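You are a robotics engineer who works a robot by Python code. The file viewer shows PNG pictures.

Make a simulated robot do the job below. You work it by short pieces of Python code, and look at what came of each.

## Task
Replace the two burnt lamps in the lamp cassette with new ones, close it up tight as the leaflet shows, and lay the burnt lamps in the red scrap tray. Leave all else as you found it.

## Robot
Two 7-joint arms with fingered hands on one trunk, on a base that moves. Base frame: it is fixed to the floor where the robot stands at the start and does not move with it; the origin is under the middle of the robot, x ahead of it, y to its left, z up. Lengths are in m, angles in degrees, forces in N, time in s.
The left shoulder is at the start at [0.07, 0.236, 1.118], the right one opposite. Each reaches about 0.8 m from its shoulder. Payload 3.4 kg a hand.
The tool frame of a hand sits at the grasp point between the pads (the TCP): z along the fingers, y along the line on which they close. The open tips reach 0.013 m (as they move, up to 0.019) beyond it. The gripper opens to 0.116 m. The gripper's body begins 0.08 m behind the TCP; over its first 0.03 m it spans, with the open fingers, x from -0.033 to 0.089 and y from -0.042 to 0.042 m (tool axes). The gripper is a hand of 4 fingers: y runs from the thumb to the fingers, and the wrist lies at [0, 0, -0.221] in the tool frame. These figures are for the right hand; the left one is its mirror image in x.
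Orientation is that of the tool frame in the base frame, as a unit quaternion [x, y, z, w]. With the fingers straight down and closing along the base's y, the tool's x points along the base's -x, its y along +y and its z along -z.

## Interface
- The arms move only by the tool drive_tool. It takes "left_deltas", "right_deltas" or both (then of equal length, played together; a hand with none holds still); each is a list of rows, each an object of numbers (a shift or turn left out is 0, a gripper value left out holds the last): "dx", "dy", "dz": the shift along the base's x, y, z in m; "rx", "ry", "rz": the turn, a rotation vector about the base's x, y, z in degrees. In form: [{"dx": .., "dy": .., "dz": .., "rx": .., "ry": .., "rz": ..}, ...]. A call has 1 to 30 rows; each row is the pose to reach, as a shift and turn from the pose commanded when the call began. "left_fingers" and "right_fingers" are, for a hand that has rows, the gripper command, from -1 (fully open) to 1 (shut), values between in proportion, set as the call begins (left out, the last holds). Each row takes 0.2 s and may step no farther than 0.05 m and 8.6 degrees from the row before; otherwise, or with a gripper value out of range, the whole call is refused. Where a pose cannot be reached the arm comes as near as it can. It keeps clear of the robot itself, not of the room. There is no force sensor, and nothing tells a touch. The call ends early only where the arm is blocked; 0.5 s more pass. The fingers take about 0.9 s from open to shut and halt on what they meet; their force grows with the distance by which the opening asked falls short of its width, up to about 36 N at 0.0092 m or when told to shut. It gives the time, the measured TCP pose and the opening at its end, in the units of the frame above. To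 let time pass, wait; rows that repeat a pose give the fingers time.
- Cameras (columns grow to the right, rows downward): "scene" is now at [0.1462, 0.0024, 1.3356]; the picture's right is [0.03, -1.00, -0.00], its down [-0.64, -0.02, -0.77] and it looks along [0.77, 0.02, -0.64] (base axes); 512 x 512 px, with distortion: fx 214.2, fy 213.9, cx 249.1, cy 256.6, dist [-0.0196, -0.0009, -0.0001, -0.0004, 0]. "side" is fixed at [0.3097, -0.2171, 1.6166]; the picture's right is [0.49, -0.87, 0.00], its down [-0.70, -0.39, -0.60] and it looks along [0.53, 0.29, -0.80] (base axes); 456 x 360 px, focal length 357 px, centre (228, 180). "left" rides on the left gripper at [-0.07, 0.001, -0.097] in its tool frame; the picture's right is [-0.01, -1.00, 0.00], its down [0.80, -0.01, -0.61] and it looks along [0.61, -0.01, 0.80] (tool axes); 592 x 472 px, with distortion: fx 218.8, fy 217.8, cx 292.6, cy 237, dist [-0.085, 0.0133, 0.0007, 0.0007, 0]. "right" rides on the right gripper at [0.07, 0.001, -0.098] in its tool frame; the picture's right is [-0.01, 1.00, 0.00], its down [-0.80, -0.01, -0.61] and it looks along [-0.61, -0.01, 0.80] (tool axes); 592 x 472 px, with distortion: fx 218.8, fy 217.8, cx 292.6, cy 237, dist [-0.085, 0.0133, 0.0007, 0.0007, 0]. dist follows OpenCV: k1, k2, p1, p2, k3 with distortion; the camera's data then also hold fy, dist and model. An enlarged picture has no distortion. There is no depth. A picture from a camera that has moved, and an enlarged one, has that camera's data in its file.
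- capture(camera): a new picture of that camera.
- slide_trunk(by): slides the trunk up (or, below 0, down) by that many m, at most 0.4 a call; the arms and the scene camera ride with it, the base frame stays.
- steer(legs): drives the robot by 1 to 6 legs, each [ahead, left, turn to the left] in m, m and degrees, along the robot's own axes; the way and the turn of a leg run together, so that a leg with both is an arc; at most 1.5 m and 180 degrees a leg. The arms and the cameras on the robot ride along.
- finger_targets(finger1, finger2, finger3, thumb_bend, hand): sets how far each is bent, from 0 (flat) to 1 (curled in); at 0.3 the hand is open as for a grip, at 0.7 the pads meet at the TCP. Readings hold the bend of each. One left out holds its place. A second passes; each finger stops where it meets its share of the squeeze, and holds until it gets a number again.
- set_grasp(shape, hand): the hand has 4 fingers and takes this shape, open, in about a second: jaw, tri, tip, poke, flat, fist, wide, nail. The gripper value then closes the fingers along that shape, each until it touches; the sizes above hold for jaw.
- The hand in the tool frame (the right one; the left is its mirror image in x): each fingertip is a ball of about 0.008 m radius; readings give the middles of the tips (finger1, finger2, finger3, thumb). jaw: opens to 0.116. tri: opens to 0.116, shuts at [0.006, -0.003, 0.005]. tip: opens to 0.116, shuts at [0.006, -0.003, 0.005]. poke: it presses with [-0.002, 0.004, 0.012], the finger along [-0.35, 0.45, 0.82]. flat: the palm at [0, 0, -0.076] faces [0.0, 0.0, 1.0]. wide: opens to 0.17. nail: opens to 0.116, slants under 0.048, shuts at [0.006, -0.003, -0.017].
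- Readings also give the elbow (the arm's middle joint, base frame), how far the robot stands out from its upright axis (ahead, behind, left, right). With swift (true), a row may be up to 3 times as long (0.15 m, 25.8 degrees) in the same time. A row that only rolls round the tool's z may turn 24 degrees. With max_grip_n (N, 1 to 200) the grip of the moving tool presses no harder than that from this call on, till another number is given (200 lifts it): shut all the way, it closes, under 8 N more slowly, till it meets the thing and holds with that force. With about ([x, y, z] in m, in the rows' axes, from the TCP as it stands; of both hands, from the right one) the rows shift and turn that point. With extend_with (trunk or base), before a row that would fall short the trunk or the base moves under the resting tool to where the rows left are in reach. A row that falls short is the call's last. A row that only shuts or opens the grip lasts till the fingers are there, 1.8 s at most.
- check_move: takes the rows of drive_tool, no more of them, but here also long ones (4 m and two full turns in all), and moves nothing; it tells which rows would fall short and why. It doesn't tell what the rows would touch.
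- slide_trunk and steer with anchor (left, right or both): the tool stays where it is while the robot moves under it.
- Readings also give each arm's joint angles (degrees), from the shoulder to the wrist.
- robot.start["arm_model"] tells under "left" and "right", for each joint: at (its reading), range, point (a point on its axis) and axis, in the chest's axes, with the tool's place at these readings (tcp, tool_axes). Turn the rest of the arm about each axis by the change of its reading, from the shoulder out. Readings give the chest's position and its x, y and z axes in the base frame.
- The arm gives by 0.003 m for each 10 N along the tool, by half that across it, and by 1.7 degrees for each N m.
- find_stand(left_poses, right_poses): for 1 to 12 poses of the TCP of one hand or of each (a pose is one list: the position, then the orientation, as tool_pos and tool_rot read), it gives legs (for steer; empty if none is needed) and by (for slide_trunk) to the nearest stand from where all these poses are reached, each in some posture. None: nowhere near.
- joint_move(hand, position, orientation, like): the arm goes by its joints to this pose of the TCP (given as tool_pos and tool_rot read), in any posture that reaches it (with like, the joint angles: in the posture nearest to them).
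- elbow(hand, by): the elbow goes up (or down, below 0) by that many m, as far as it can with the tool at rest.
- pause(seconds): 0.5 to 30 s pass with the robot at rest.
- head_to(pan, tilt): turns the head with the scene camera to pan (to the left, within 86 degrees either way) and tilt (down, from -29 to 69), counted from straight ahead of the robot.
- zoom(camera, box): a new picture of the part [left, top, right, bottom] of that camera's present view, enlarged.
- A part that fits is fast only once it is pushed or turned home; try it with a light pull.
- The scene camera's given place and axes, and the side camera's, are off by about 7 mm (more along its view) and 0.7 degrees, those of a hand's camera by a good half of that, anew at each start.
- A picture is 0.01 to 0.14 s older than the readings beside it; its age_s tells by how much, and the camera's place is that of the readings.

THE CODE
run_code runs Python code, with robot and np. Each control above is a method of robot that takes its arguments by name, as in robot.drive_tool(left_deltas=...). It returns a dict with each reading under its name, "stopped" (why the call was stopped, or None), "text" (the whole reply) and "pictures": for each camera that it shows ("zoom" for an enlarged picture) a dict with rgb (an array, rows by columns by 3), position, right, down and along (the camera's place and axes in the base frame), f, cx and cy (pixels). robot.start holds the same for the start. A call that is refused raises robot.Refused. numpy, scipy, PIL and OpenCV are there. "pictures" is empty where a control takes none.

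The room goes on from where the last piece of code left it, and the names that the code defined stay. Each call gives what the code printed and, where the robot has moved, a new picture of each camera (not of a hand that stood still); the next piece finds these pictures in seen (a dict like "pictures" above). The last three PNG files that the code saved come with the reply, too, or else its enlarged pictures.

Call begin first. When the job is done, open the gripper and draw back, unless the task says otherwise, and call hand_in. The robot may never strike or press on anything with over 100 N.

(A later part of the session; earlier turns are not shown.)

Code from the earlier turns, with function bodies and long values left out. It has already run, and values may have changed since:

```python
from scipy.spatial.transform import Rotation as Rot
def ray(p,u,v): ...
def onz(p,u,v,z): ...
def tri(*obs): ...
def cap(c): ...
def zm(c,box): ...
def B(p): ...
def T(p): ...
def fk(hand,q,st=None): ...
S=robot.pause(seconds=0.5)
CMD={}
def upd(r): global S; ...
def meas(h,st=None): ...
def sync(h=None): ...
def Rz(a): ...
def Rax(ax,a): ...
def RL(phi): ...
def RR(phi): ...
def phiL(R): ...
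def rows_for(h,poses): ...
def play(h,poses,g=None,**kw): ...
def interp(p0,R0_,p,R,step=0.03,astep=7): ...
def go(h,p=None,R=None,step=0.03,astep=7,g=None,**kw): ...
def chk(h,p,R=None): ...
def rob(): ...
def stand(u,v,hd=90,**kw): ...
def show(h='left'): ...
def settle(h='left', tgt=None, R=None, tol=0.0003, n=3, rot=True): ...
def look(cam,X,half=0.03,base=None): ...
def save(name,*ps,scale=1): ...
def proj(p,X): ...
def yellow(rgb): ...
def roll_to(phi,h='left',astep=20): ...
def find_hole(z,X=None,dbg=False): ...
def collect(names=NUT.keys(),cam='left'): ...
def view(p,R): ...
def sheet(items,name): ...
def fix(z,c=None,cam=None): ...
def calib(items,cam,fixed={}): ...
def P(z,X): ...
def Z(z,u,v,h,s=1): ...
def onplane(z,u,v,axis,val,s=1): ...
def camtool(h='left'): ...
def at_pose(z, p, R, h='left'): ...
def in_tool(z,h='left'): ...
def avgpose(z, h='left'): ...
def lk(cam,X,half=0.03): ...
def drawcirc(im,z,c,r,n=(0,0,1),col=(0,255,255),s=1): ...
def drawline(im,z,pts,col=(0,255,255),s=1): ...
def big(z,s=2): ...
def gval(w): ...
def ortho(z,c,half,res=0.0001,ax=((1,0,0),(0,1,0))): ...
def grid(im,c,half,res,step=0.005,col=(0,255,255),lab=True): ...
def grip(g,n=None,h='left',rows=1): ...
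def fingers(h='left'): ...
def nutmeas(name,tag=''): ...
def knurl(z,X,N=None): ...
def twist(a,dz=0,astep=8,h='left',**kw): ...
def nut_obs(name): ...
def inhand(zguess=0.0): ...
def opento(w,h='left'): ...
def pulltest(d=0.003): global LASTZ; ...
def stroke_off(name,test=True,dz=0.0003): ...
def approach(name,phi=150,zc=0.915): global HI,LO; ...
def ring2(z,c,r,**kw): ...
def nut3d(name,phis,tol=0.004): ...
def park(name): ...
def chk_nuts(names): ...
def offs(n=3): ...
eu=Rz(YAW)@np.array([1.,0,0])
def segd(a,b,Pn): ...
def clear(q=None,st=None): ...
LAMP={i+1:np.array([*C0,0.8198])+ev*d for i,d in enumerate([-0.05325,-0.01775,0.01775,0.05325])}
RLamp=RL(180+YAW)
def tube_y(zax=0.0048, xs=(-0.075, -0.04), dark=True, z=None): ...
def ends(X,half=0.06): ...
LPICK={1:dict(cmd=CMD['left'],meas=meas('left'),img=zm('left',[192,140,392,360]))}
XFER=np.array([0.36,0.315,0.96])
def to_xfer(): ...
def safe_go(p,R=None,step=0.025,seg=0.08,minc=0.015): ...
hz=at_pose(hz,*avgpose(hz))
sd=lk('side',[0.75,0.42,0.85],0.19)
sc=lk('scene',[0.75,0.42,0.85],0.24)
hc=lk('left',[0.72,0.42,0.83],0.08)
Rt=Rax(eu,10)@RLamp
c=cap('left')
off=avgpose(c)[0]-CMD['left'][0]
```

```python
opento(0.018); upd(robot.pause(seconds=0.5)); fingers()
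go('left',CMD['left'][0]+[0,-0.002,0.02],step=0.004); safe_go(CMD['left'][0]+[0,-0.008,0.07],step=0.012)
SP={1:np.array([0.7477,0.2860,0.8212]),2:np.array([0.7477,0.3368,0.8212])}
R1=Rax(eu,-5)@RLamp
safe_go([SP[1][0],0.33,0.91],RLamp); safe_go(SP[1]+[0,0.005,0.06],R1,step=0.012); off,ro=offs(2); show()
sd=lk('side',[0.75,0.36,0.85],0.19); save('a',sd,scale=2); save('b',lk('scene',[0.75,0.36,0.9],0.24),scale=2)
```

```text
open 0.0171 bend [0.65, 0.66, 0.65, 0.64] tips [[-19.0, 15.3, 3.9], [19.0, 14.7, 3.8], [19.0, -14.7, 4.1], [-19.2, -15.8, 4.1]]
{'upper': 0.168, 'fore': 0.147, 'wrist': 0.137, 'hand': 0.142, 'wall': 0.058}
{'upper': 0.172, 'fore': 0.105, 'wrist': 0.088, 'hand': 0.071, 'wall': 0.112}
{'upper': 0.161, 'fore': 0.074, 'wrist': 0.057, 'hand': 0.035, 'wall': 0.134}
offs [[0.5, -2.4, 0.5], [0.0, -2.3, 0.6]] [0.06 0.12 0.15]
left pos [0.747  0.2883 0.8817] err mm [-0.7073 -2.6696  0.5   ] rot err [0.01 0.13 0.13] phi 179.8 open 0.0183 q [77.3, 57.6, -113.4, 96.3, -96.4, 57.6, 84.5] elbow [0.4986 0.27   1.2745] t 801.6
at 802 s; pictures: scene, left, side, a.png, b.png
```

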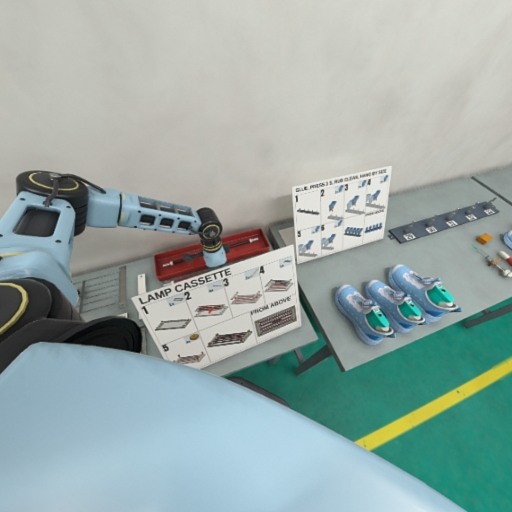

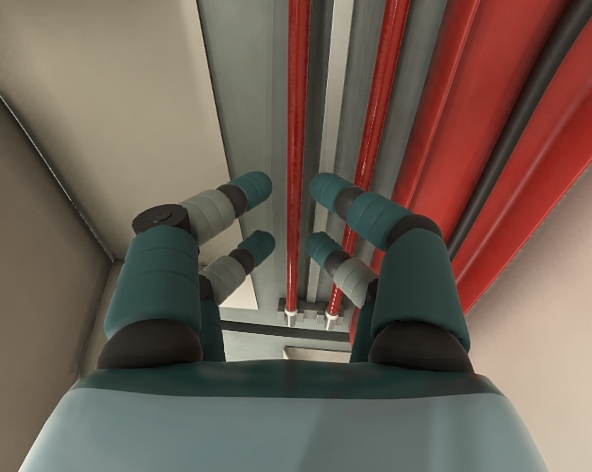

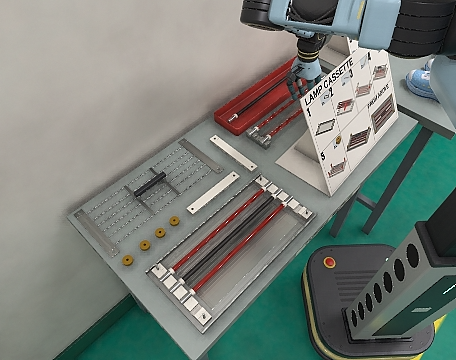

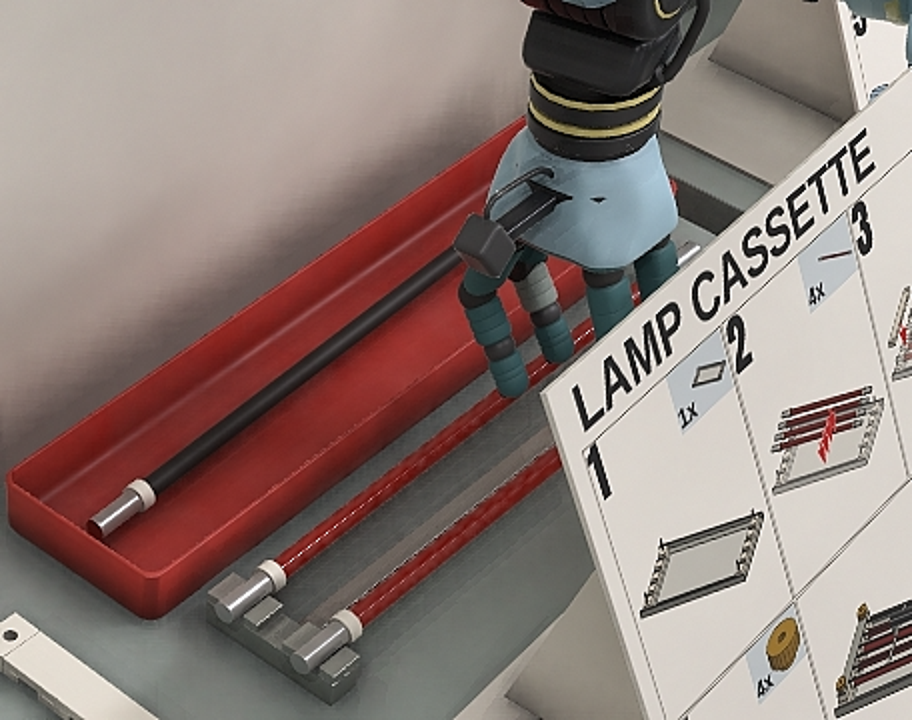

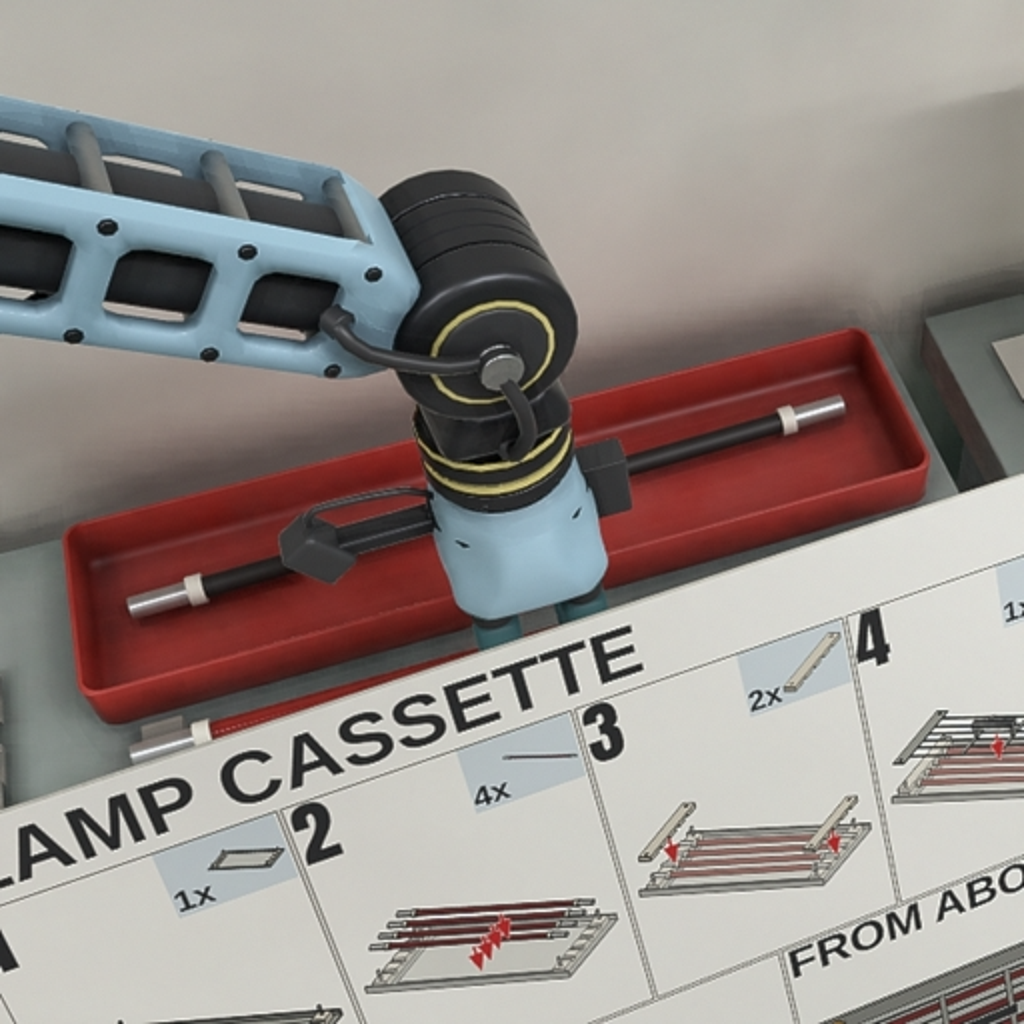

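```python
def depth_to(X):
    p,R=meas('left'); return float((R.T@(np.array(X)-p))[2])
def center_on(X,dark=False,move=0.0,yawfix=True):
    d=depth_to(X); y,o=tube_y(d,xs=(-0.08,-0.035),dark=dark); ang=np.degrees(np.arctan2(y[2]-y[0],0.03))
    print('depth %.4f'%d,'tube y',(y*1000).round(2),'ang %.2f'%ang); assert abs(y.mean())<0.008 and np.ptp(y)<0.002
    p,R=CMD['left']; go('left',p+R@[0,y.mean(),move],step=0.005); upd(robot.pause(seconds=0.5)); return d,y,o
d,y,o=center_on(SP[1],move=0.035); print(clear())
d=depth_to(SP[1]); d,y,o=center_on(SP[1],move=d-0.0045); print(clear()); show()
d=depth_to(SP[1]); y,o=tube_y(d,dark=False); print(d,y*1000)
save('a',zm('left',[192,140,392,360]),o)
```

```text
depth 0.0605 tube y [-2.05 -2.   -2.05] ang 0.00
{'upper': np.float64(0.151), 'fore': np.float64(0.066), 'wrist': np.float64(0.049), 'hand': np.float64(0.03), 'wall': np.float64(0.135)}
depth 0.0239 tube y [0.1  0.25 0.15] ang 0.10
{'upper': np.float64(0.142), 'fore': np.float64(0.061), 'wrist': np.float64(0.045), 'hand': np.float64(0.024), 'wall': np.float64(0.138)}
left pos [0.7485 0.2861 0.8263] err mm [ 0.8652 -2.0581 -0.5424] rot err [0.01 0.13 0.13] phi 179.8 open 0.0183 q [70.1, 51.8, -113.9, 87.6, -97.4, 51.2, 83.4] elbow [0.5183 0.2682 1.2443] t 805.8
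0.0050880711997341845 [-1.05 -1.   -1.  ]
at 806 s; pictures: scene, left, side, a.png
```

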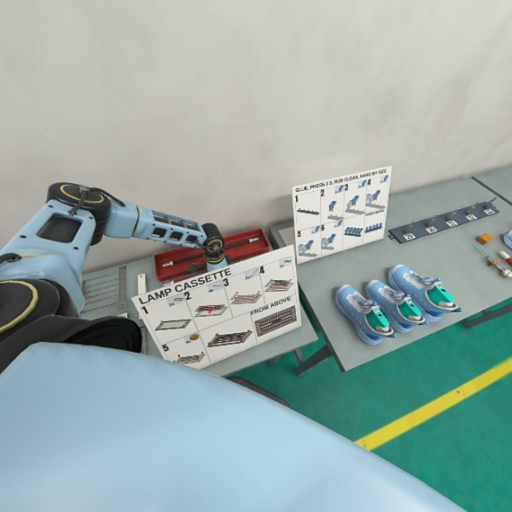

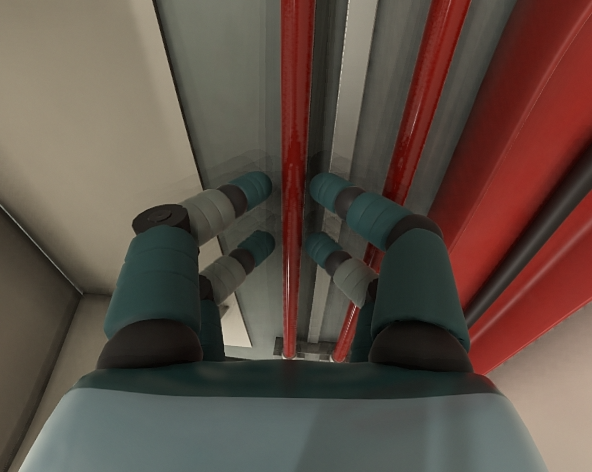

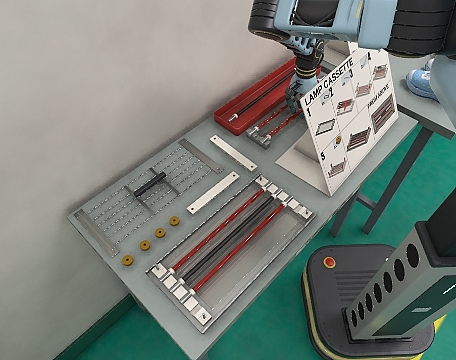

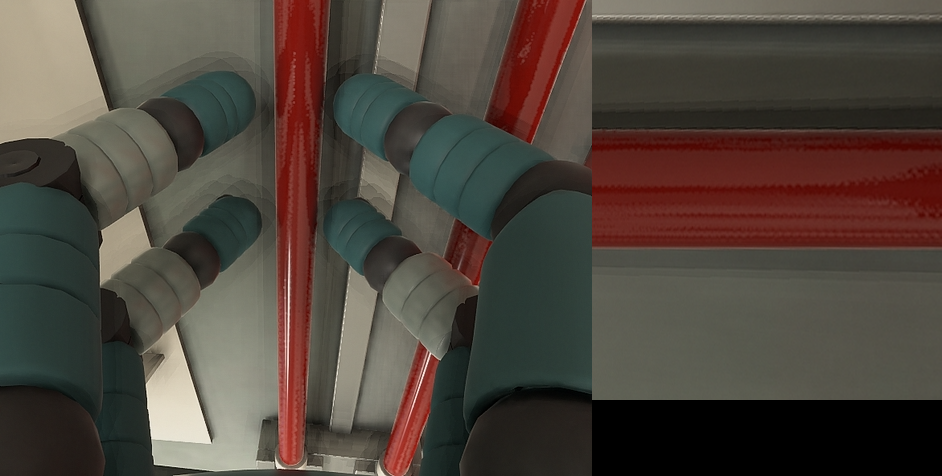

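```python
p,R=CMD['left']; go('left',p+R@[0,-0.0012,0.0005]); upd(robot.pause(seconds=0.5))
grip(1,10,rows=3); upd(robot.pause(seconds=0.7)); fingers(); show(); SPICK={1:meas('left')}
a=zm('left',[192,140,392,360])
go('left',CMD['left'][0]+[0,0,0.015],step=0.003); upd(robot.pause(seconds=0.5)); b=zm('left',[192,140,392,360]); fingers()
safe_go(CMD['left'][0]+[0,0.01,0.06],step=0.01)
save('a',LPICK[1]['img'],a,b); save('b',lk('side',[0.72,0.32,0.85],0.19),scale=2)
```

```text
open 0.0103 bend [0.68, 0.68, 0.68, 0.66] tips [[-18.9, 10.6, 4.6], [19.1, 10.8, 4.3], [19.0, -11.3, 3.7], [-18.4, -12.2, 3.0]]
left pos [0.7494 0.2856 0.826 ] err mm [ 1.7178 -3.7004 -0.2397] rot err [0.01 0.13 0.24] phi 179.9 open 0.0103 q [69.9, 51.5, -113.7, 86.9, -97.1, 51.1, 82.9] elbow [0.52   0.2636 1.2448] t 808.8
open 0.0104 bend [0.68, 0.68, 0.68, 0.66] tips [[-18.9, 10.6, 4.6], [19.1, 10.8, 4.3], [18.5, -12.1, 3.9], [-19.1, -11.8, 3.9]]
{'upper': 0.168, 'fore': 0.09, 'wrist': 0.073, 'hand': 0.047, 'wall': 0.125}
at 812 s; pictures: scene, left, side, a.png, b.png
```

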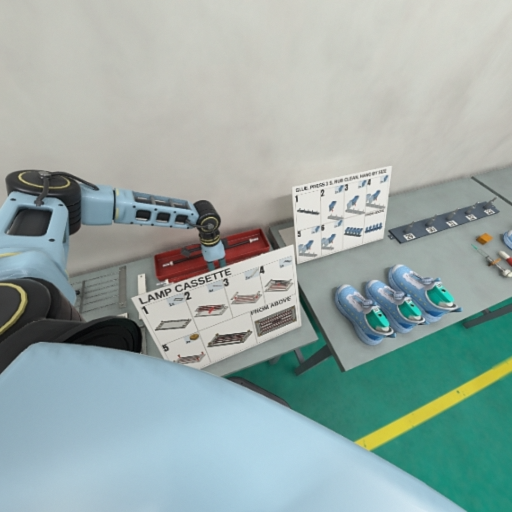

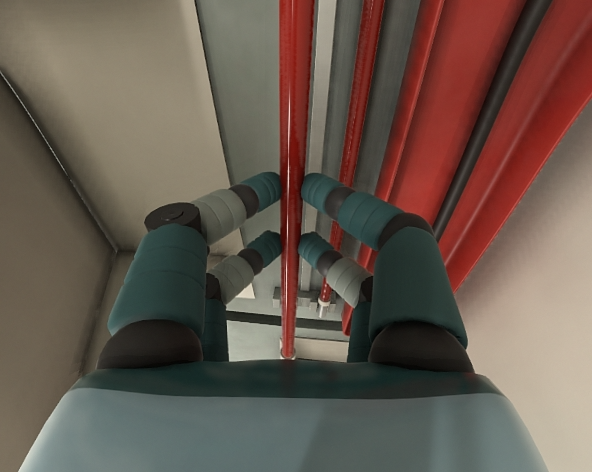

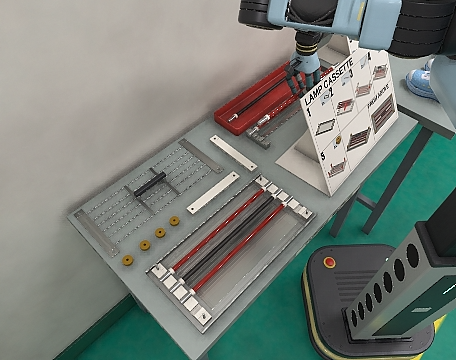

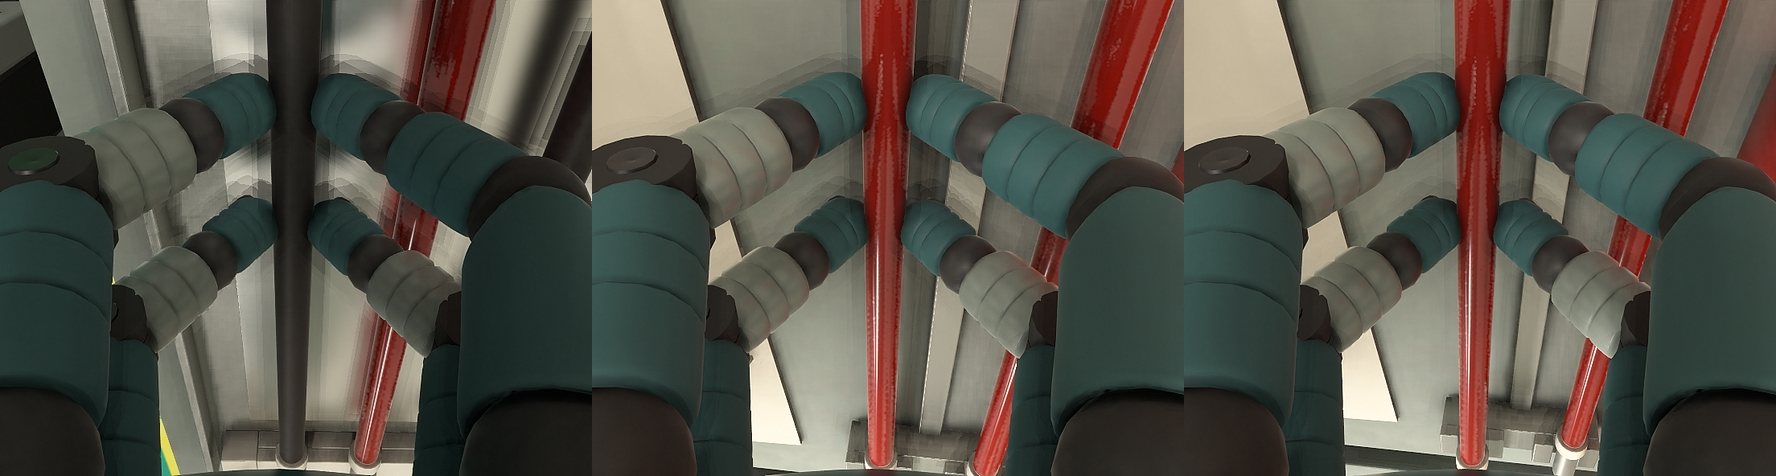

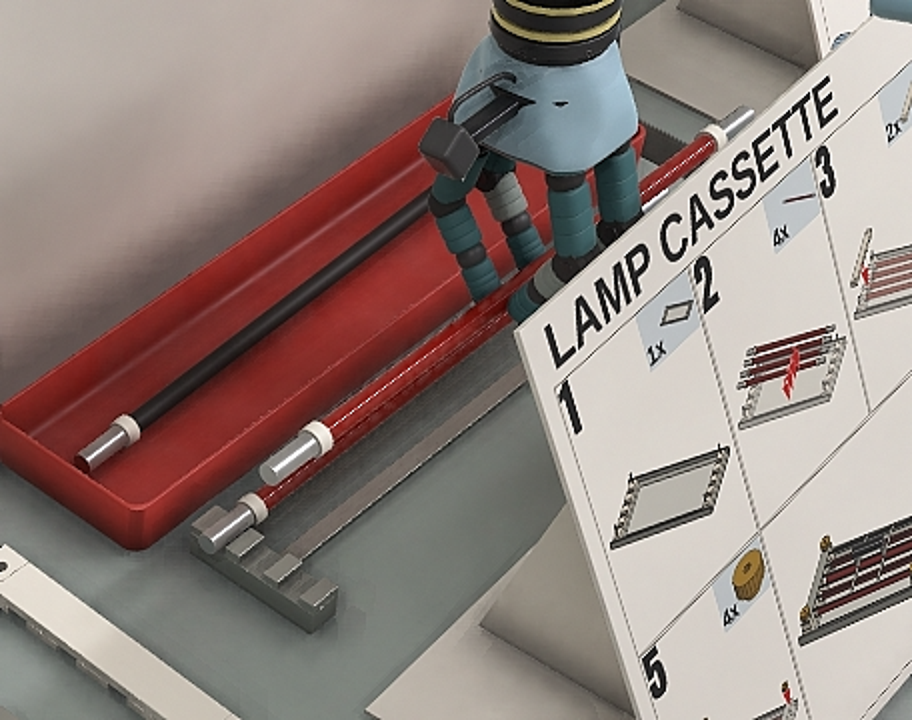

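```python
def to_A():
    safe_go([0.70,0.34,0.94],RLamp); safe_go(XFER+[0.01,0.0,0])
    (u0,v0),h0=rob(); d=Rz(-90)@np.array([0.448-u0,-0.225-v0,0])
    r=upd(robot.steer(legs=[[0,0,float(90-h0)],[float(d[0]),float(d[1]),0]],anchor='left')); print(r['stopped'])
    upd(robot.head_to(pan=18,tilt=60)); upd(robot.pause(seconds=1)); sync(); print(rob()); show(); fingers()
to_A()
go('left',[0.257,0.29,0.95],RLamp,step=0.025); go('left',LAMP[1]+[0,0,0.11],step=0.025); go('left',LAMP[1]+[0,-0.0015,0.045],step=0.01); off,ro=offs(2); show()
y,o=tube_y(0.0045,xs=(-0.08,-0.035),dark=False); print(y*1000)
e=ends(LAMP[1]+[0,0,0.02]); save('a',*e,scale=1.5); save('b',zm('left',[192,140,392,360]))
```

```text
{'upper': 0.189, 'fore': 0.133, 'wrist': 0.116, 'hand': 0.088, 'wall': 0.102}
{'upper': 0.247, 'fore': 0.195, 'wrist': 0.178, 'hand': 0.152, 'wall': 0.129}
None
(array([ 0.4432, -0.2318]), np.float64(91.0))
left pos [0.3728 0.3132 0.9616] err mm [0. 0. 0.] rot err [0. 0. 0.] phi 179.8 open 0.0098 q [81.2, 13.8, -100.7, 63.8, -92.1, 74.9, 49.8] elbow [0.1666 0.1015 1.2636] t 833.3
open 0.0098 bend [0.68, 0.68, 0.68, 0.66] tips [[-19.2, 12.1, 5.6], [19.6, 10.8, 5.0], [19.3, -11.1, 4.5], [-19.1, -11.8, 3.9]]
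offs [[-2.5, -1.5, -0.4], [-3.4, -1.1, 0.4]] [-0.07 -0.02  0.16]
left pos [0.2538 0.0632 0.8651] err mm [-2.633  -0.8426  0.3   ] rot err [-0.11 -0.01  0.15] phi 179.8 open 0.0096 q [69.5, 54.6, -116.3, 123.6, -127.2, 63.5, 79.8] elbow [-0.0023 -0.0094  1.2341] t 842.6
[-1.35 -1.1  -0.8 ]
at 843 s; pictures: scene, right, left, side, a.png, b.png
```

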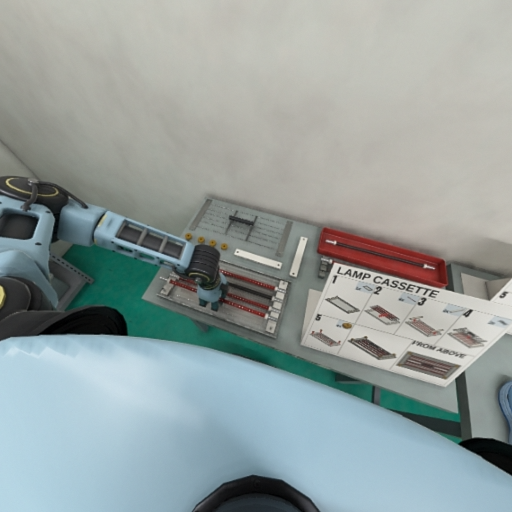

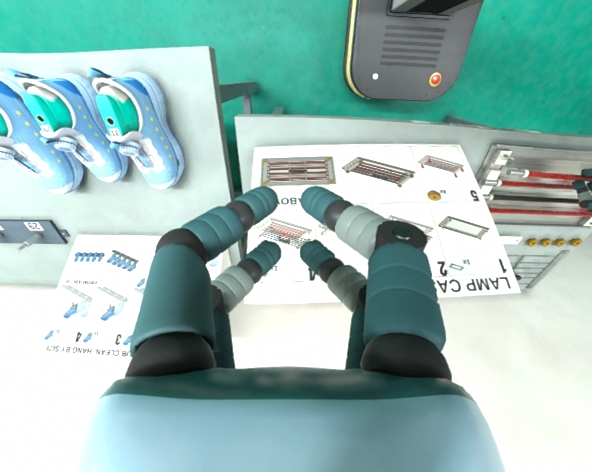

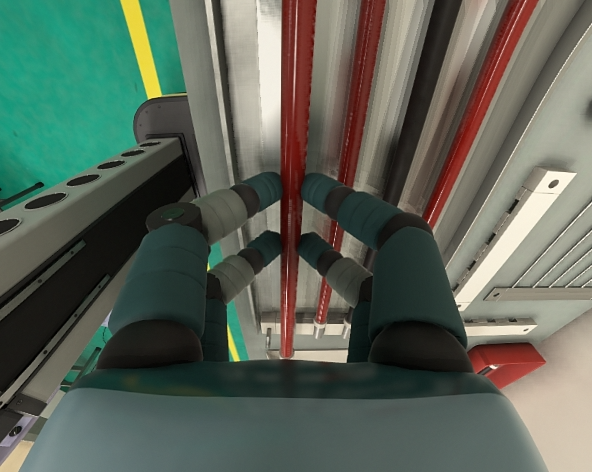

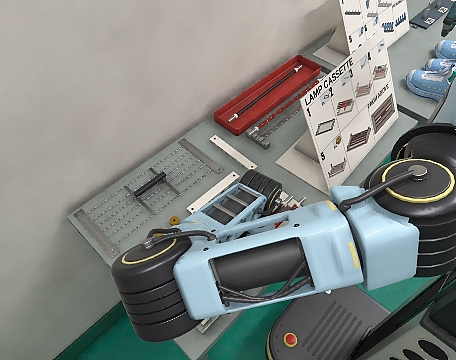

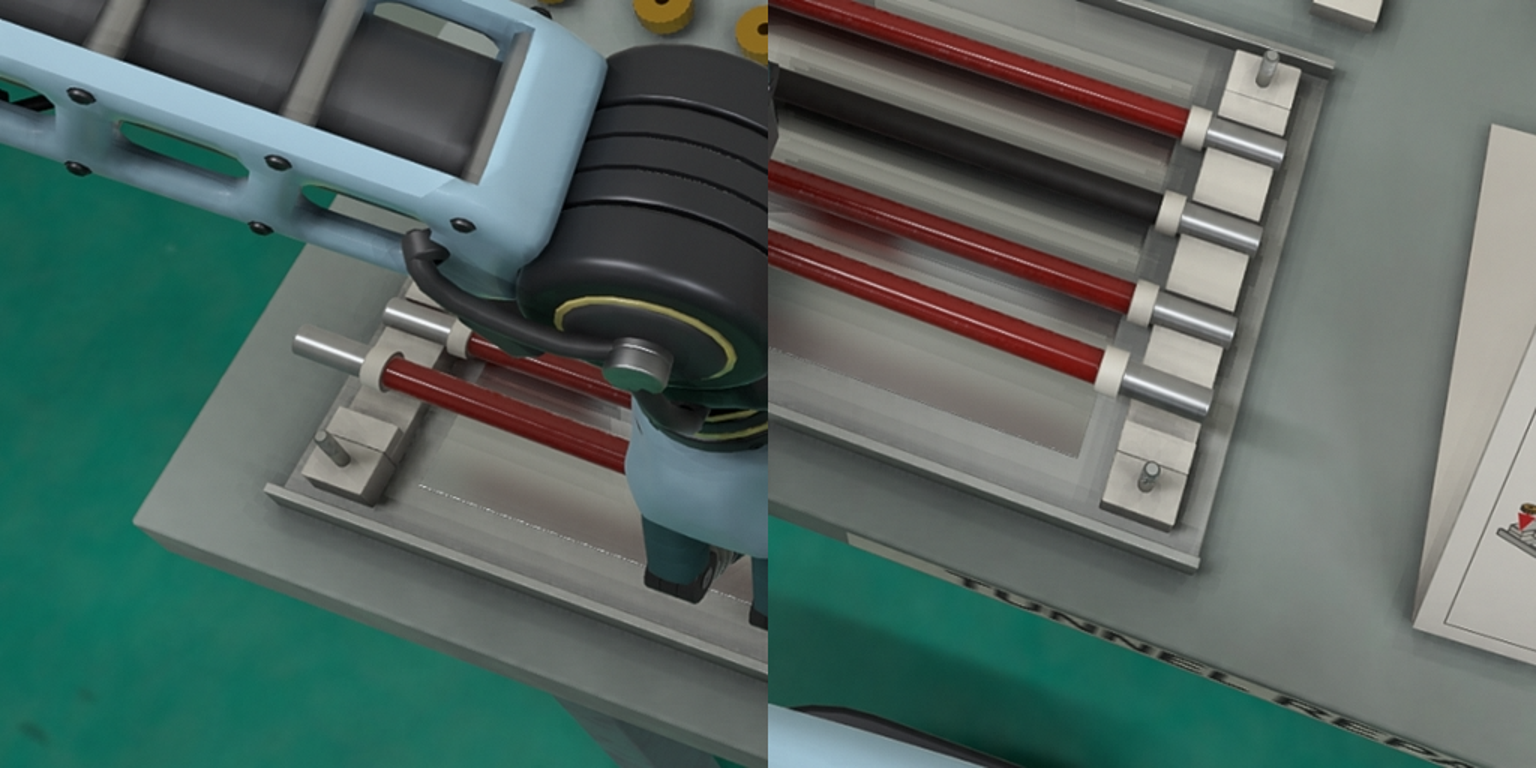

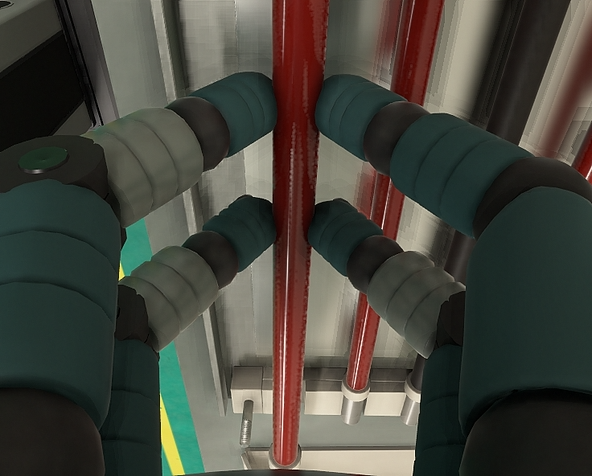

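```python
def lamp_view(n,zl,tag='a'):
    ims_=[]
    for d in (-0.172,0.172):
        X=LAMP[n]+eu*d; z=lk('scene',X,0.04)
        for zz in ((0.8198,zl) if d<0 else (zl,)):
            c=np.array([X[0],X[1]+0.012,zz]); ims_.append(grid(ortho(z,c,(0.032,0.045),0.000125),c,(0.032,0.045),0.000125))
    save(tag,*ims_)
Rh=Rz(0.9)@RLamp
go('left',LAMP[1]+[0.001,-0.001,0.0165]-off*[1,1,0],Rh,step=0.005); upd(robot.pause(seconds=0.7)); show()
zl=meas('left')[0][2]-0.0045; lamp_view(1,zl); print(zl)
```

```text
left pos [0.2589 0.0634 0.8353] err mm [-1.5298 -2.528  -1.    ] rot err [ 0.06 -0.45 -0.06] phi -179.5 open 0.0096 q [67.3, 51.0, -118.2, 118.5, -129.2, 59.7, 81.4] elbow [0.0089 0.003  1.2248] t 845.0
0.8308000000000001
at 845 s; pictures: scene, left, side, a.png
```

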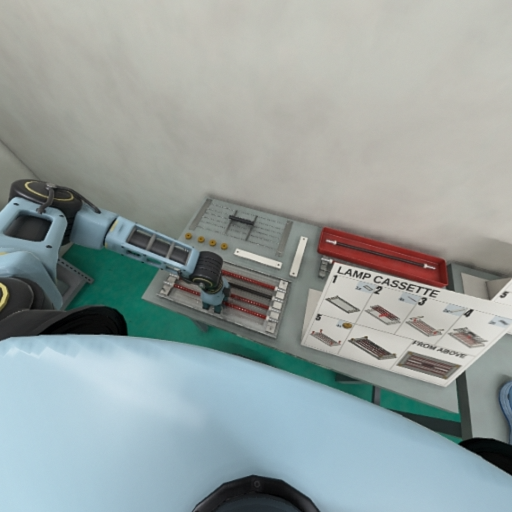

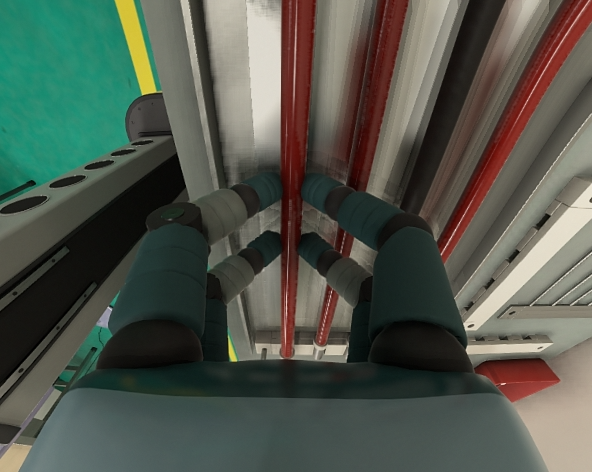

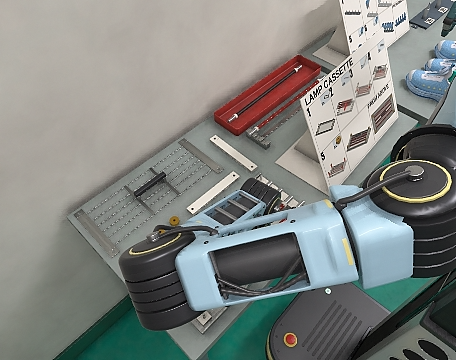

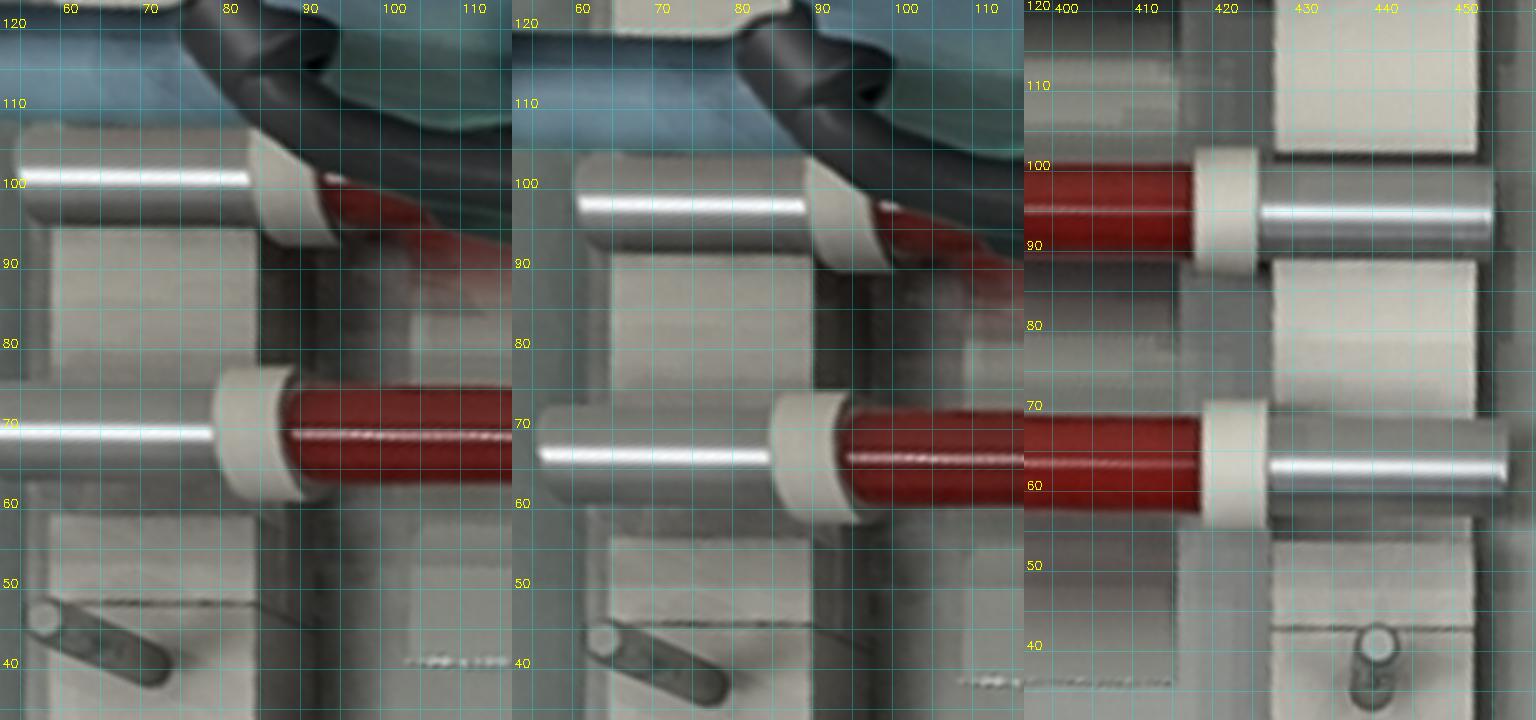

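```python
go('left',CMD['left'][0]+[-0.0012,0,-0.004],step=0.002); go('left',CMD['left'][0]+[0,0,-0.0068],step=0.002); upd(robot.pause(seconds=0.7)); show(); fingers()
lamp_view(1,0.8198); save('b',zm('left',[192,140,392,360]))
```

```text
left pos [0.2576 0.0628 0.8246] err mm [-1.6274 -3.0904 -0.9   ] rot err [ 0.06 -0.45 -0.06] phi -179.5 open 0.0096 q [66.0, 50.4, -118.4, 116.9, -130.1, 58.6, 81.5] elbow [0.0123 0.0001 1.219 ] t 847.8
open 0.0096 bend [0.68, 0.68, 0.68, 0.66] tips [[-19.8, 11.0, 4.9], [19.6, 10.8, 5.0], [19.3, -11.1, 4.5], [-19.1, -11.8, 3.9]]
at 848 s; pictures: scene, left, side, a.png, b.png
```

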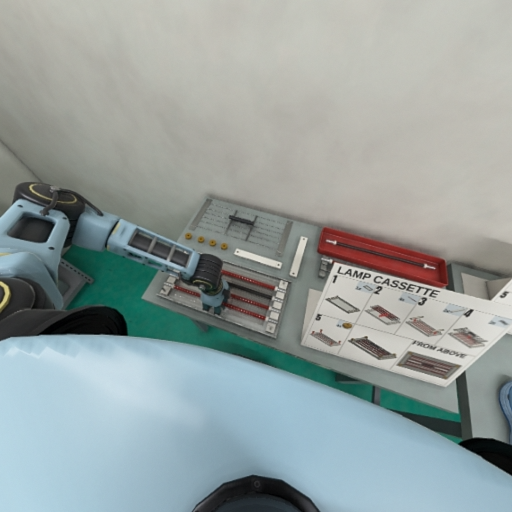

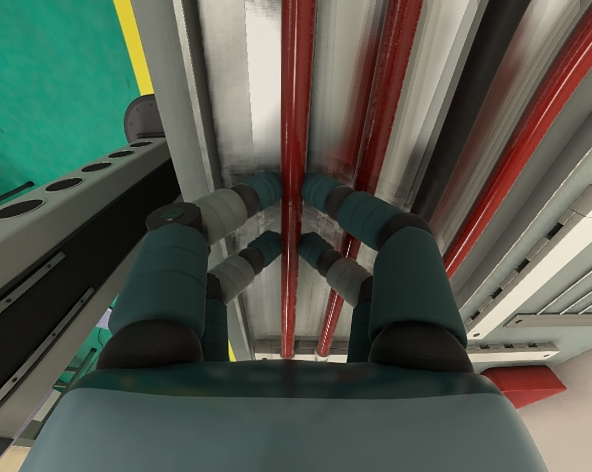

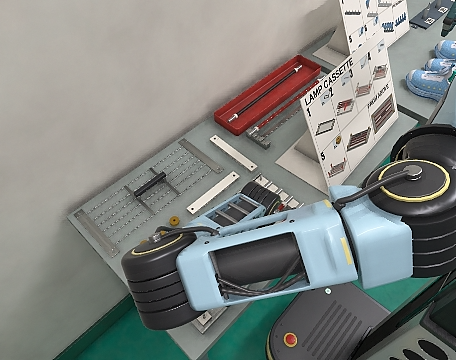

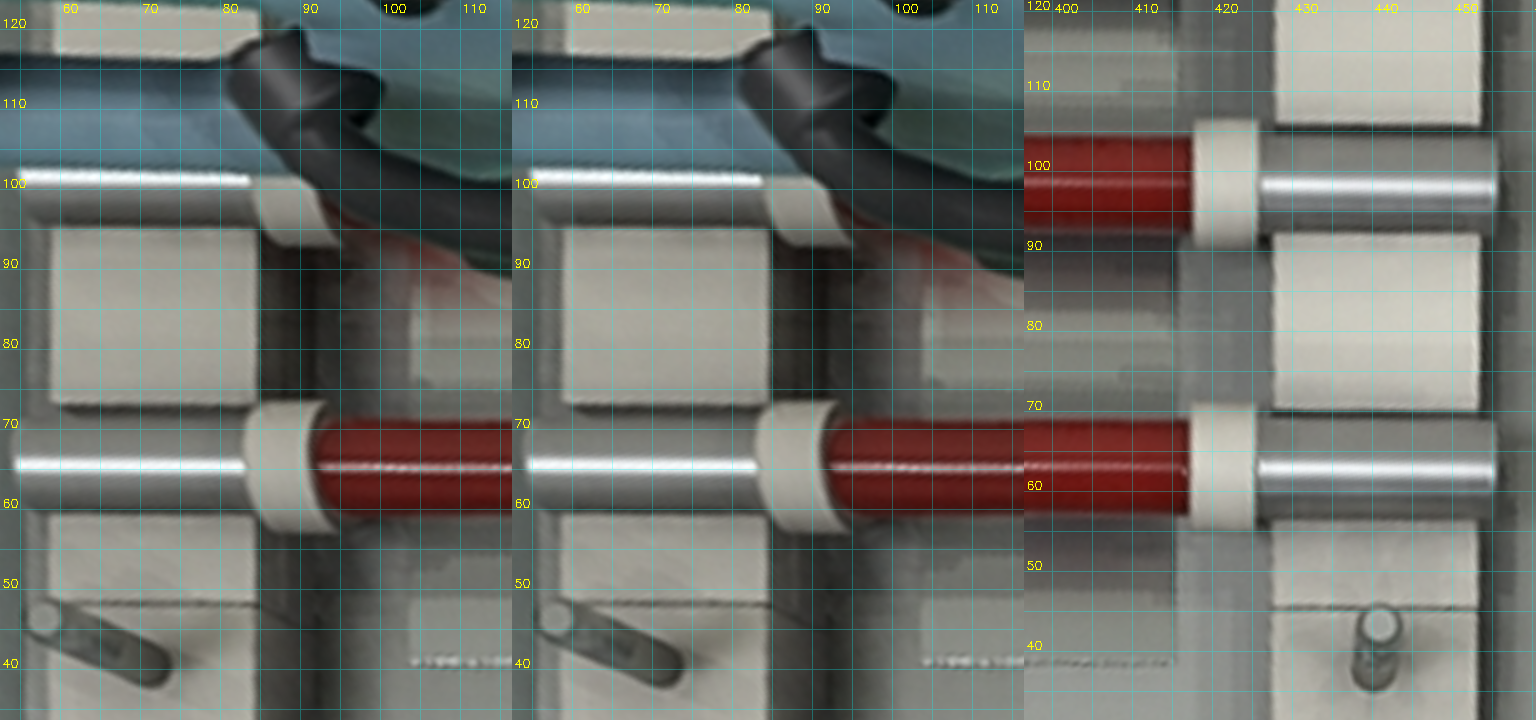

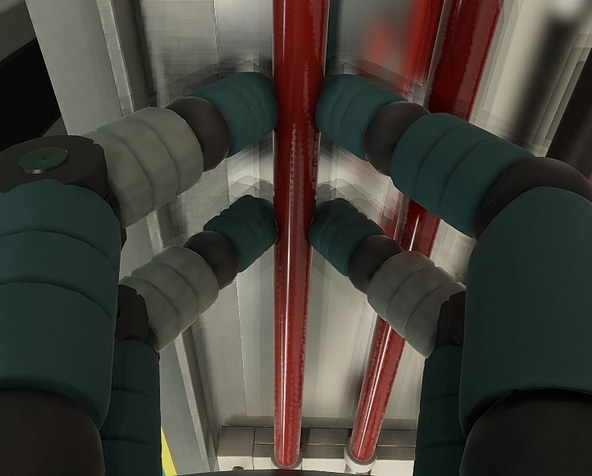

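```python
opento(0.0165); upd(robot.pause(seconds=0.5)); fingers()
go('left',CMD['left'][0]+[0,0,0.012],step=0.003); go('left',CMD['left'][0]+[0,0,0.035],step=0.01); upd(robot.pause(seconds=0.5))
lamp_view(1,0.8198)
go('left',LAMP[3]+[0.002,0.001,0.045],RLamp,step=0.015); go('left',LAMP[3]+[0.002,0.001,0.03],step=0.008); upd(robot.pause(seconds=0.5))
d,y,o=center_on(LAMP[3],dark=True,move=0.010); d=depth_to(LAMP[3]); d,y,o=center_on(LAMP[3],dark=True,move=d-0.0052); show(); fingers()
d=depth_to(LAMP[3]); y,o=tube_y(d); print(d,y*1000)
save('b',zm('left',[192,140,392,360]),o)
```

```text
open 0.0145 bend [0.66, 0.66, 0.66, 0.65] tips [[-18.9, 13.5, 5.7], [18.5, 14.1, 4.2], [18.8, -14.9, 4.3], [-18.2, -15.0, 4.0]]
depth 0.0291 tube y [-1.2  -0.95 -0.95] ang 0.48
depth 0.0208 tube y [0.2  0.35 0.4 ] ang 0.38
left pos [0.2574 0.1364 0.8241] err mm [-1.4614 -1.9083 -0.0922] rot err [ 0.36 -0.07  0.26] phi 179.9 open 0.0152 q [68.7, 44.3, -115.0, 103.2, -118.5, 56.5, 69.9] elbow [0.0324 0.024  1.2235] t 859.0
open 0.0152 bend [0.65, 0.64, 0.64, 0.65] tips [[-19.5, 16.4, 5.4], [19.1, 16.5, 4.5], [18.1, -15.2, 4.0], [-19.0, -16.2, 5.4]]
0.00430045861273404 [0.55 0.7  0.75]
at 859 s; pictures: scene, left, side, a.png, b.png
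```

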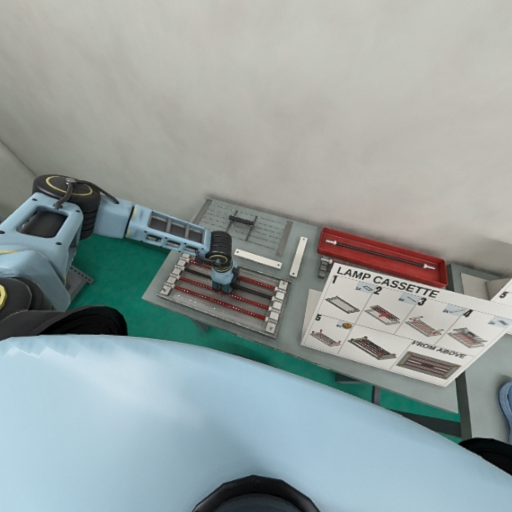

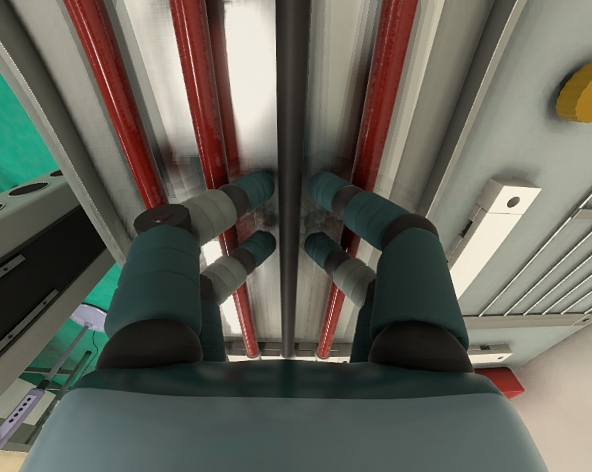

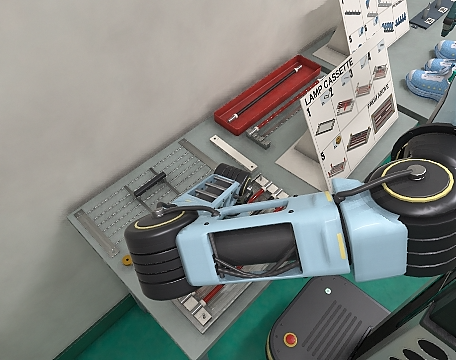

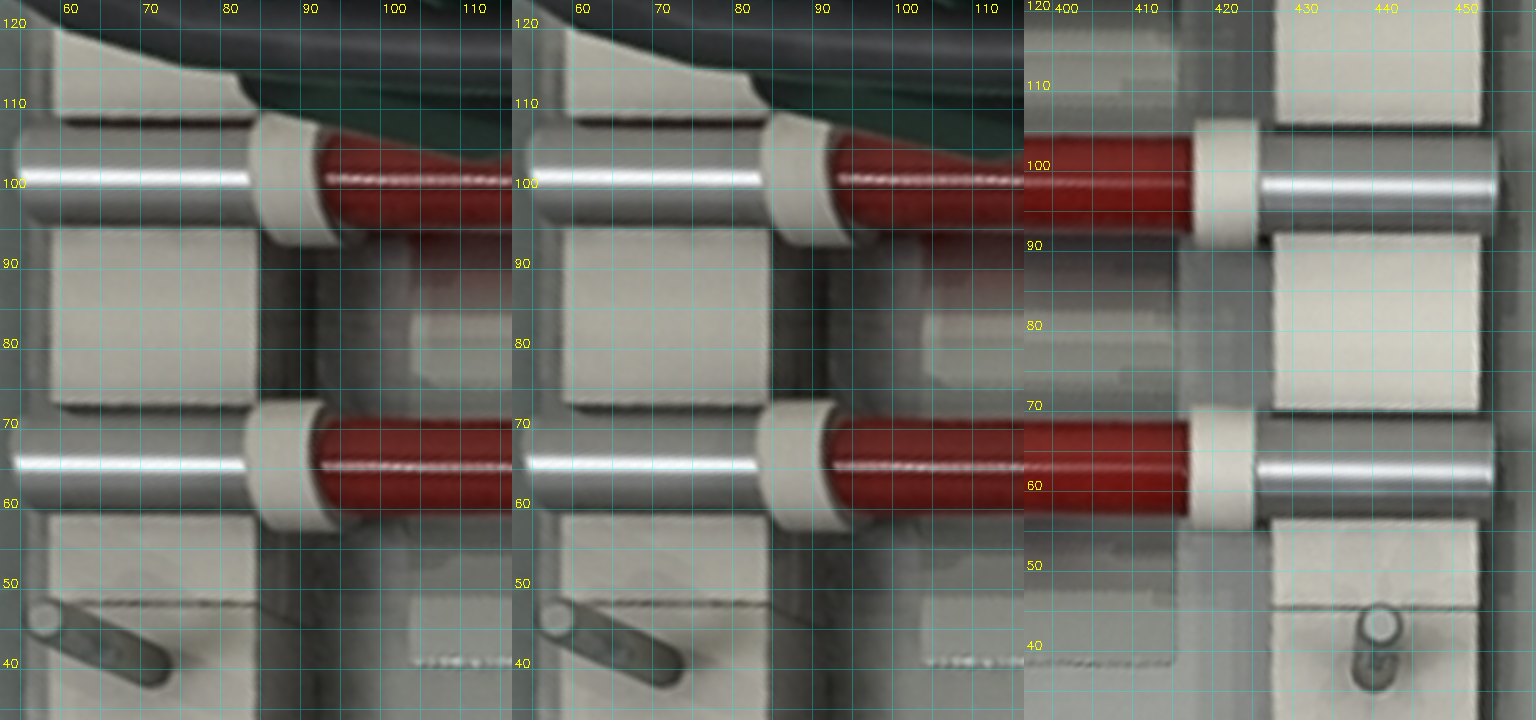

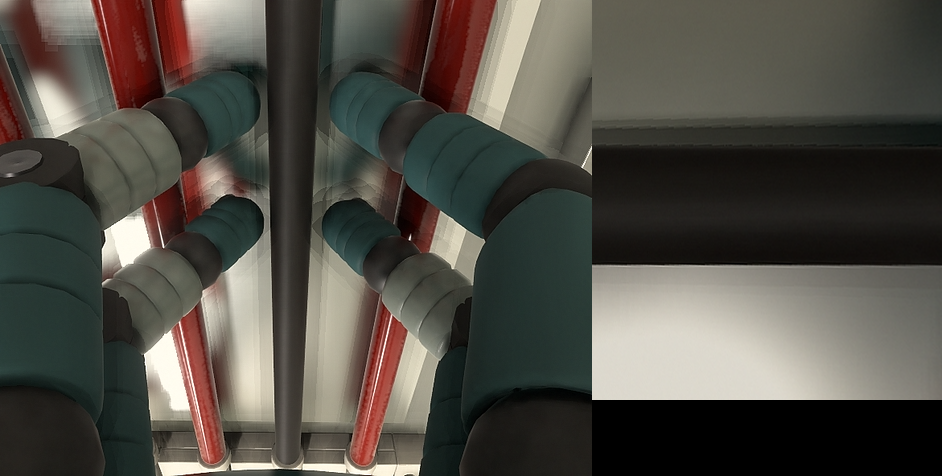

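```python
p,R=CMD['left']; go('left',p+R@[0,0.0007,0],Rz(-0.3)@R)
grip(1,10,rows=3); upd(robot.pause(seconds=0.7)); fingers(); show()
LPICK[3]=dict(cmd=CMD['left'],meas=meas('left'),img=zm('left',[192,140,392,360]))
go('left',CMD['left'][0]+[0,0,0.015],step=0.003); upd(robot.pause(seconds=0.5)); fingers(); a=zm('left',[192,140,392,360])
save('a',LPICK[3]['img'],a); save('b',*ends(LAMP[3]))
```

```text
open 0.0058 bend [0.68, 0.68, 0.68, 0.68] tips [[-19.3, 12.0, 5.0], [19.3, 10.9, 5.0], [18.6, -11.4, 3.9], [-19.3, -11.4, 4.9]]
left pos [0.2566 0.138  0.8235] err mm [-2.3178  0.4224 -0.6922] rot err [ 0.24 -0.08 -0.02] phi 179.3 open 0.0058 q [68.8, 44.3, -115.0, 103.2, -118.3, 56.6, 69.2] elbow [0.0324 0.024  1.2235] t 861.4
open 0.0059 bend [0.67, 0.68, 0.68, 0.68] tips [[-19.3, 12.0, 5.0], [19.3, 10.9, 5.0], [18.6, -11.4, 3.9], [-19.3, -11.4, 4.9]]
at 863 s; pictures: scene, left, side, a.png, b.png
```

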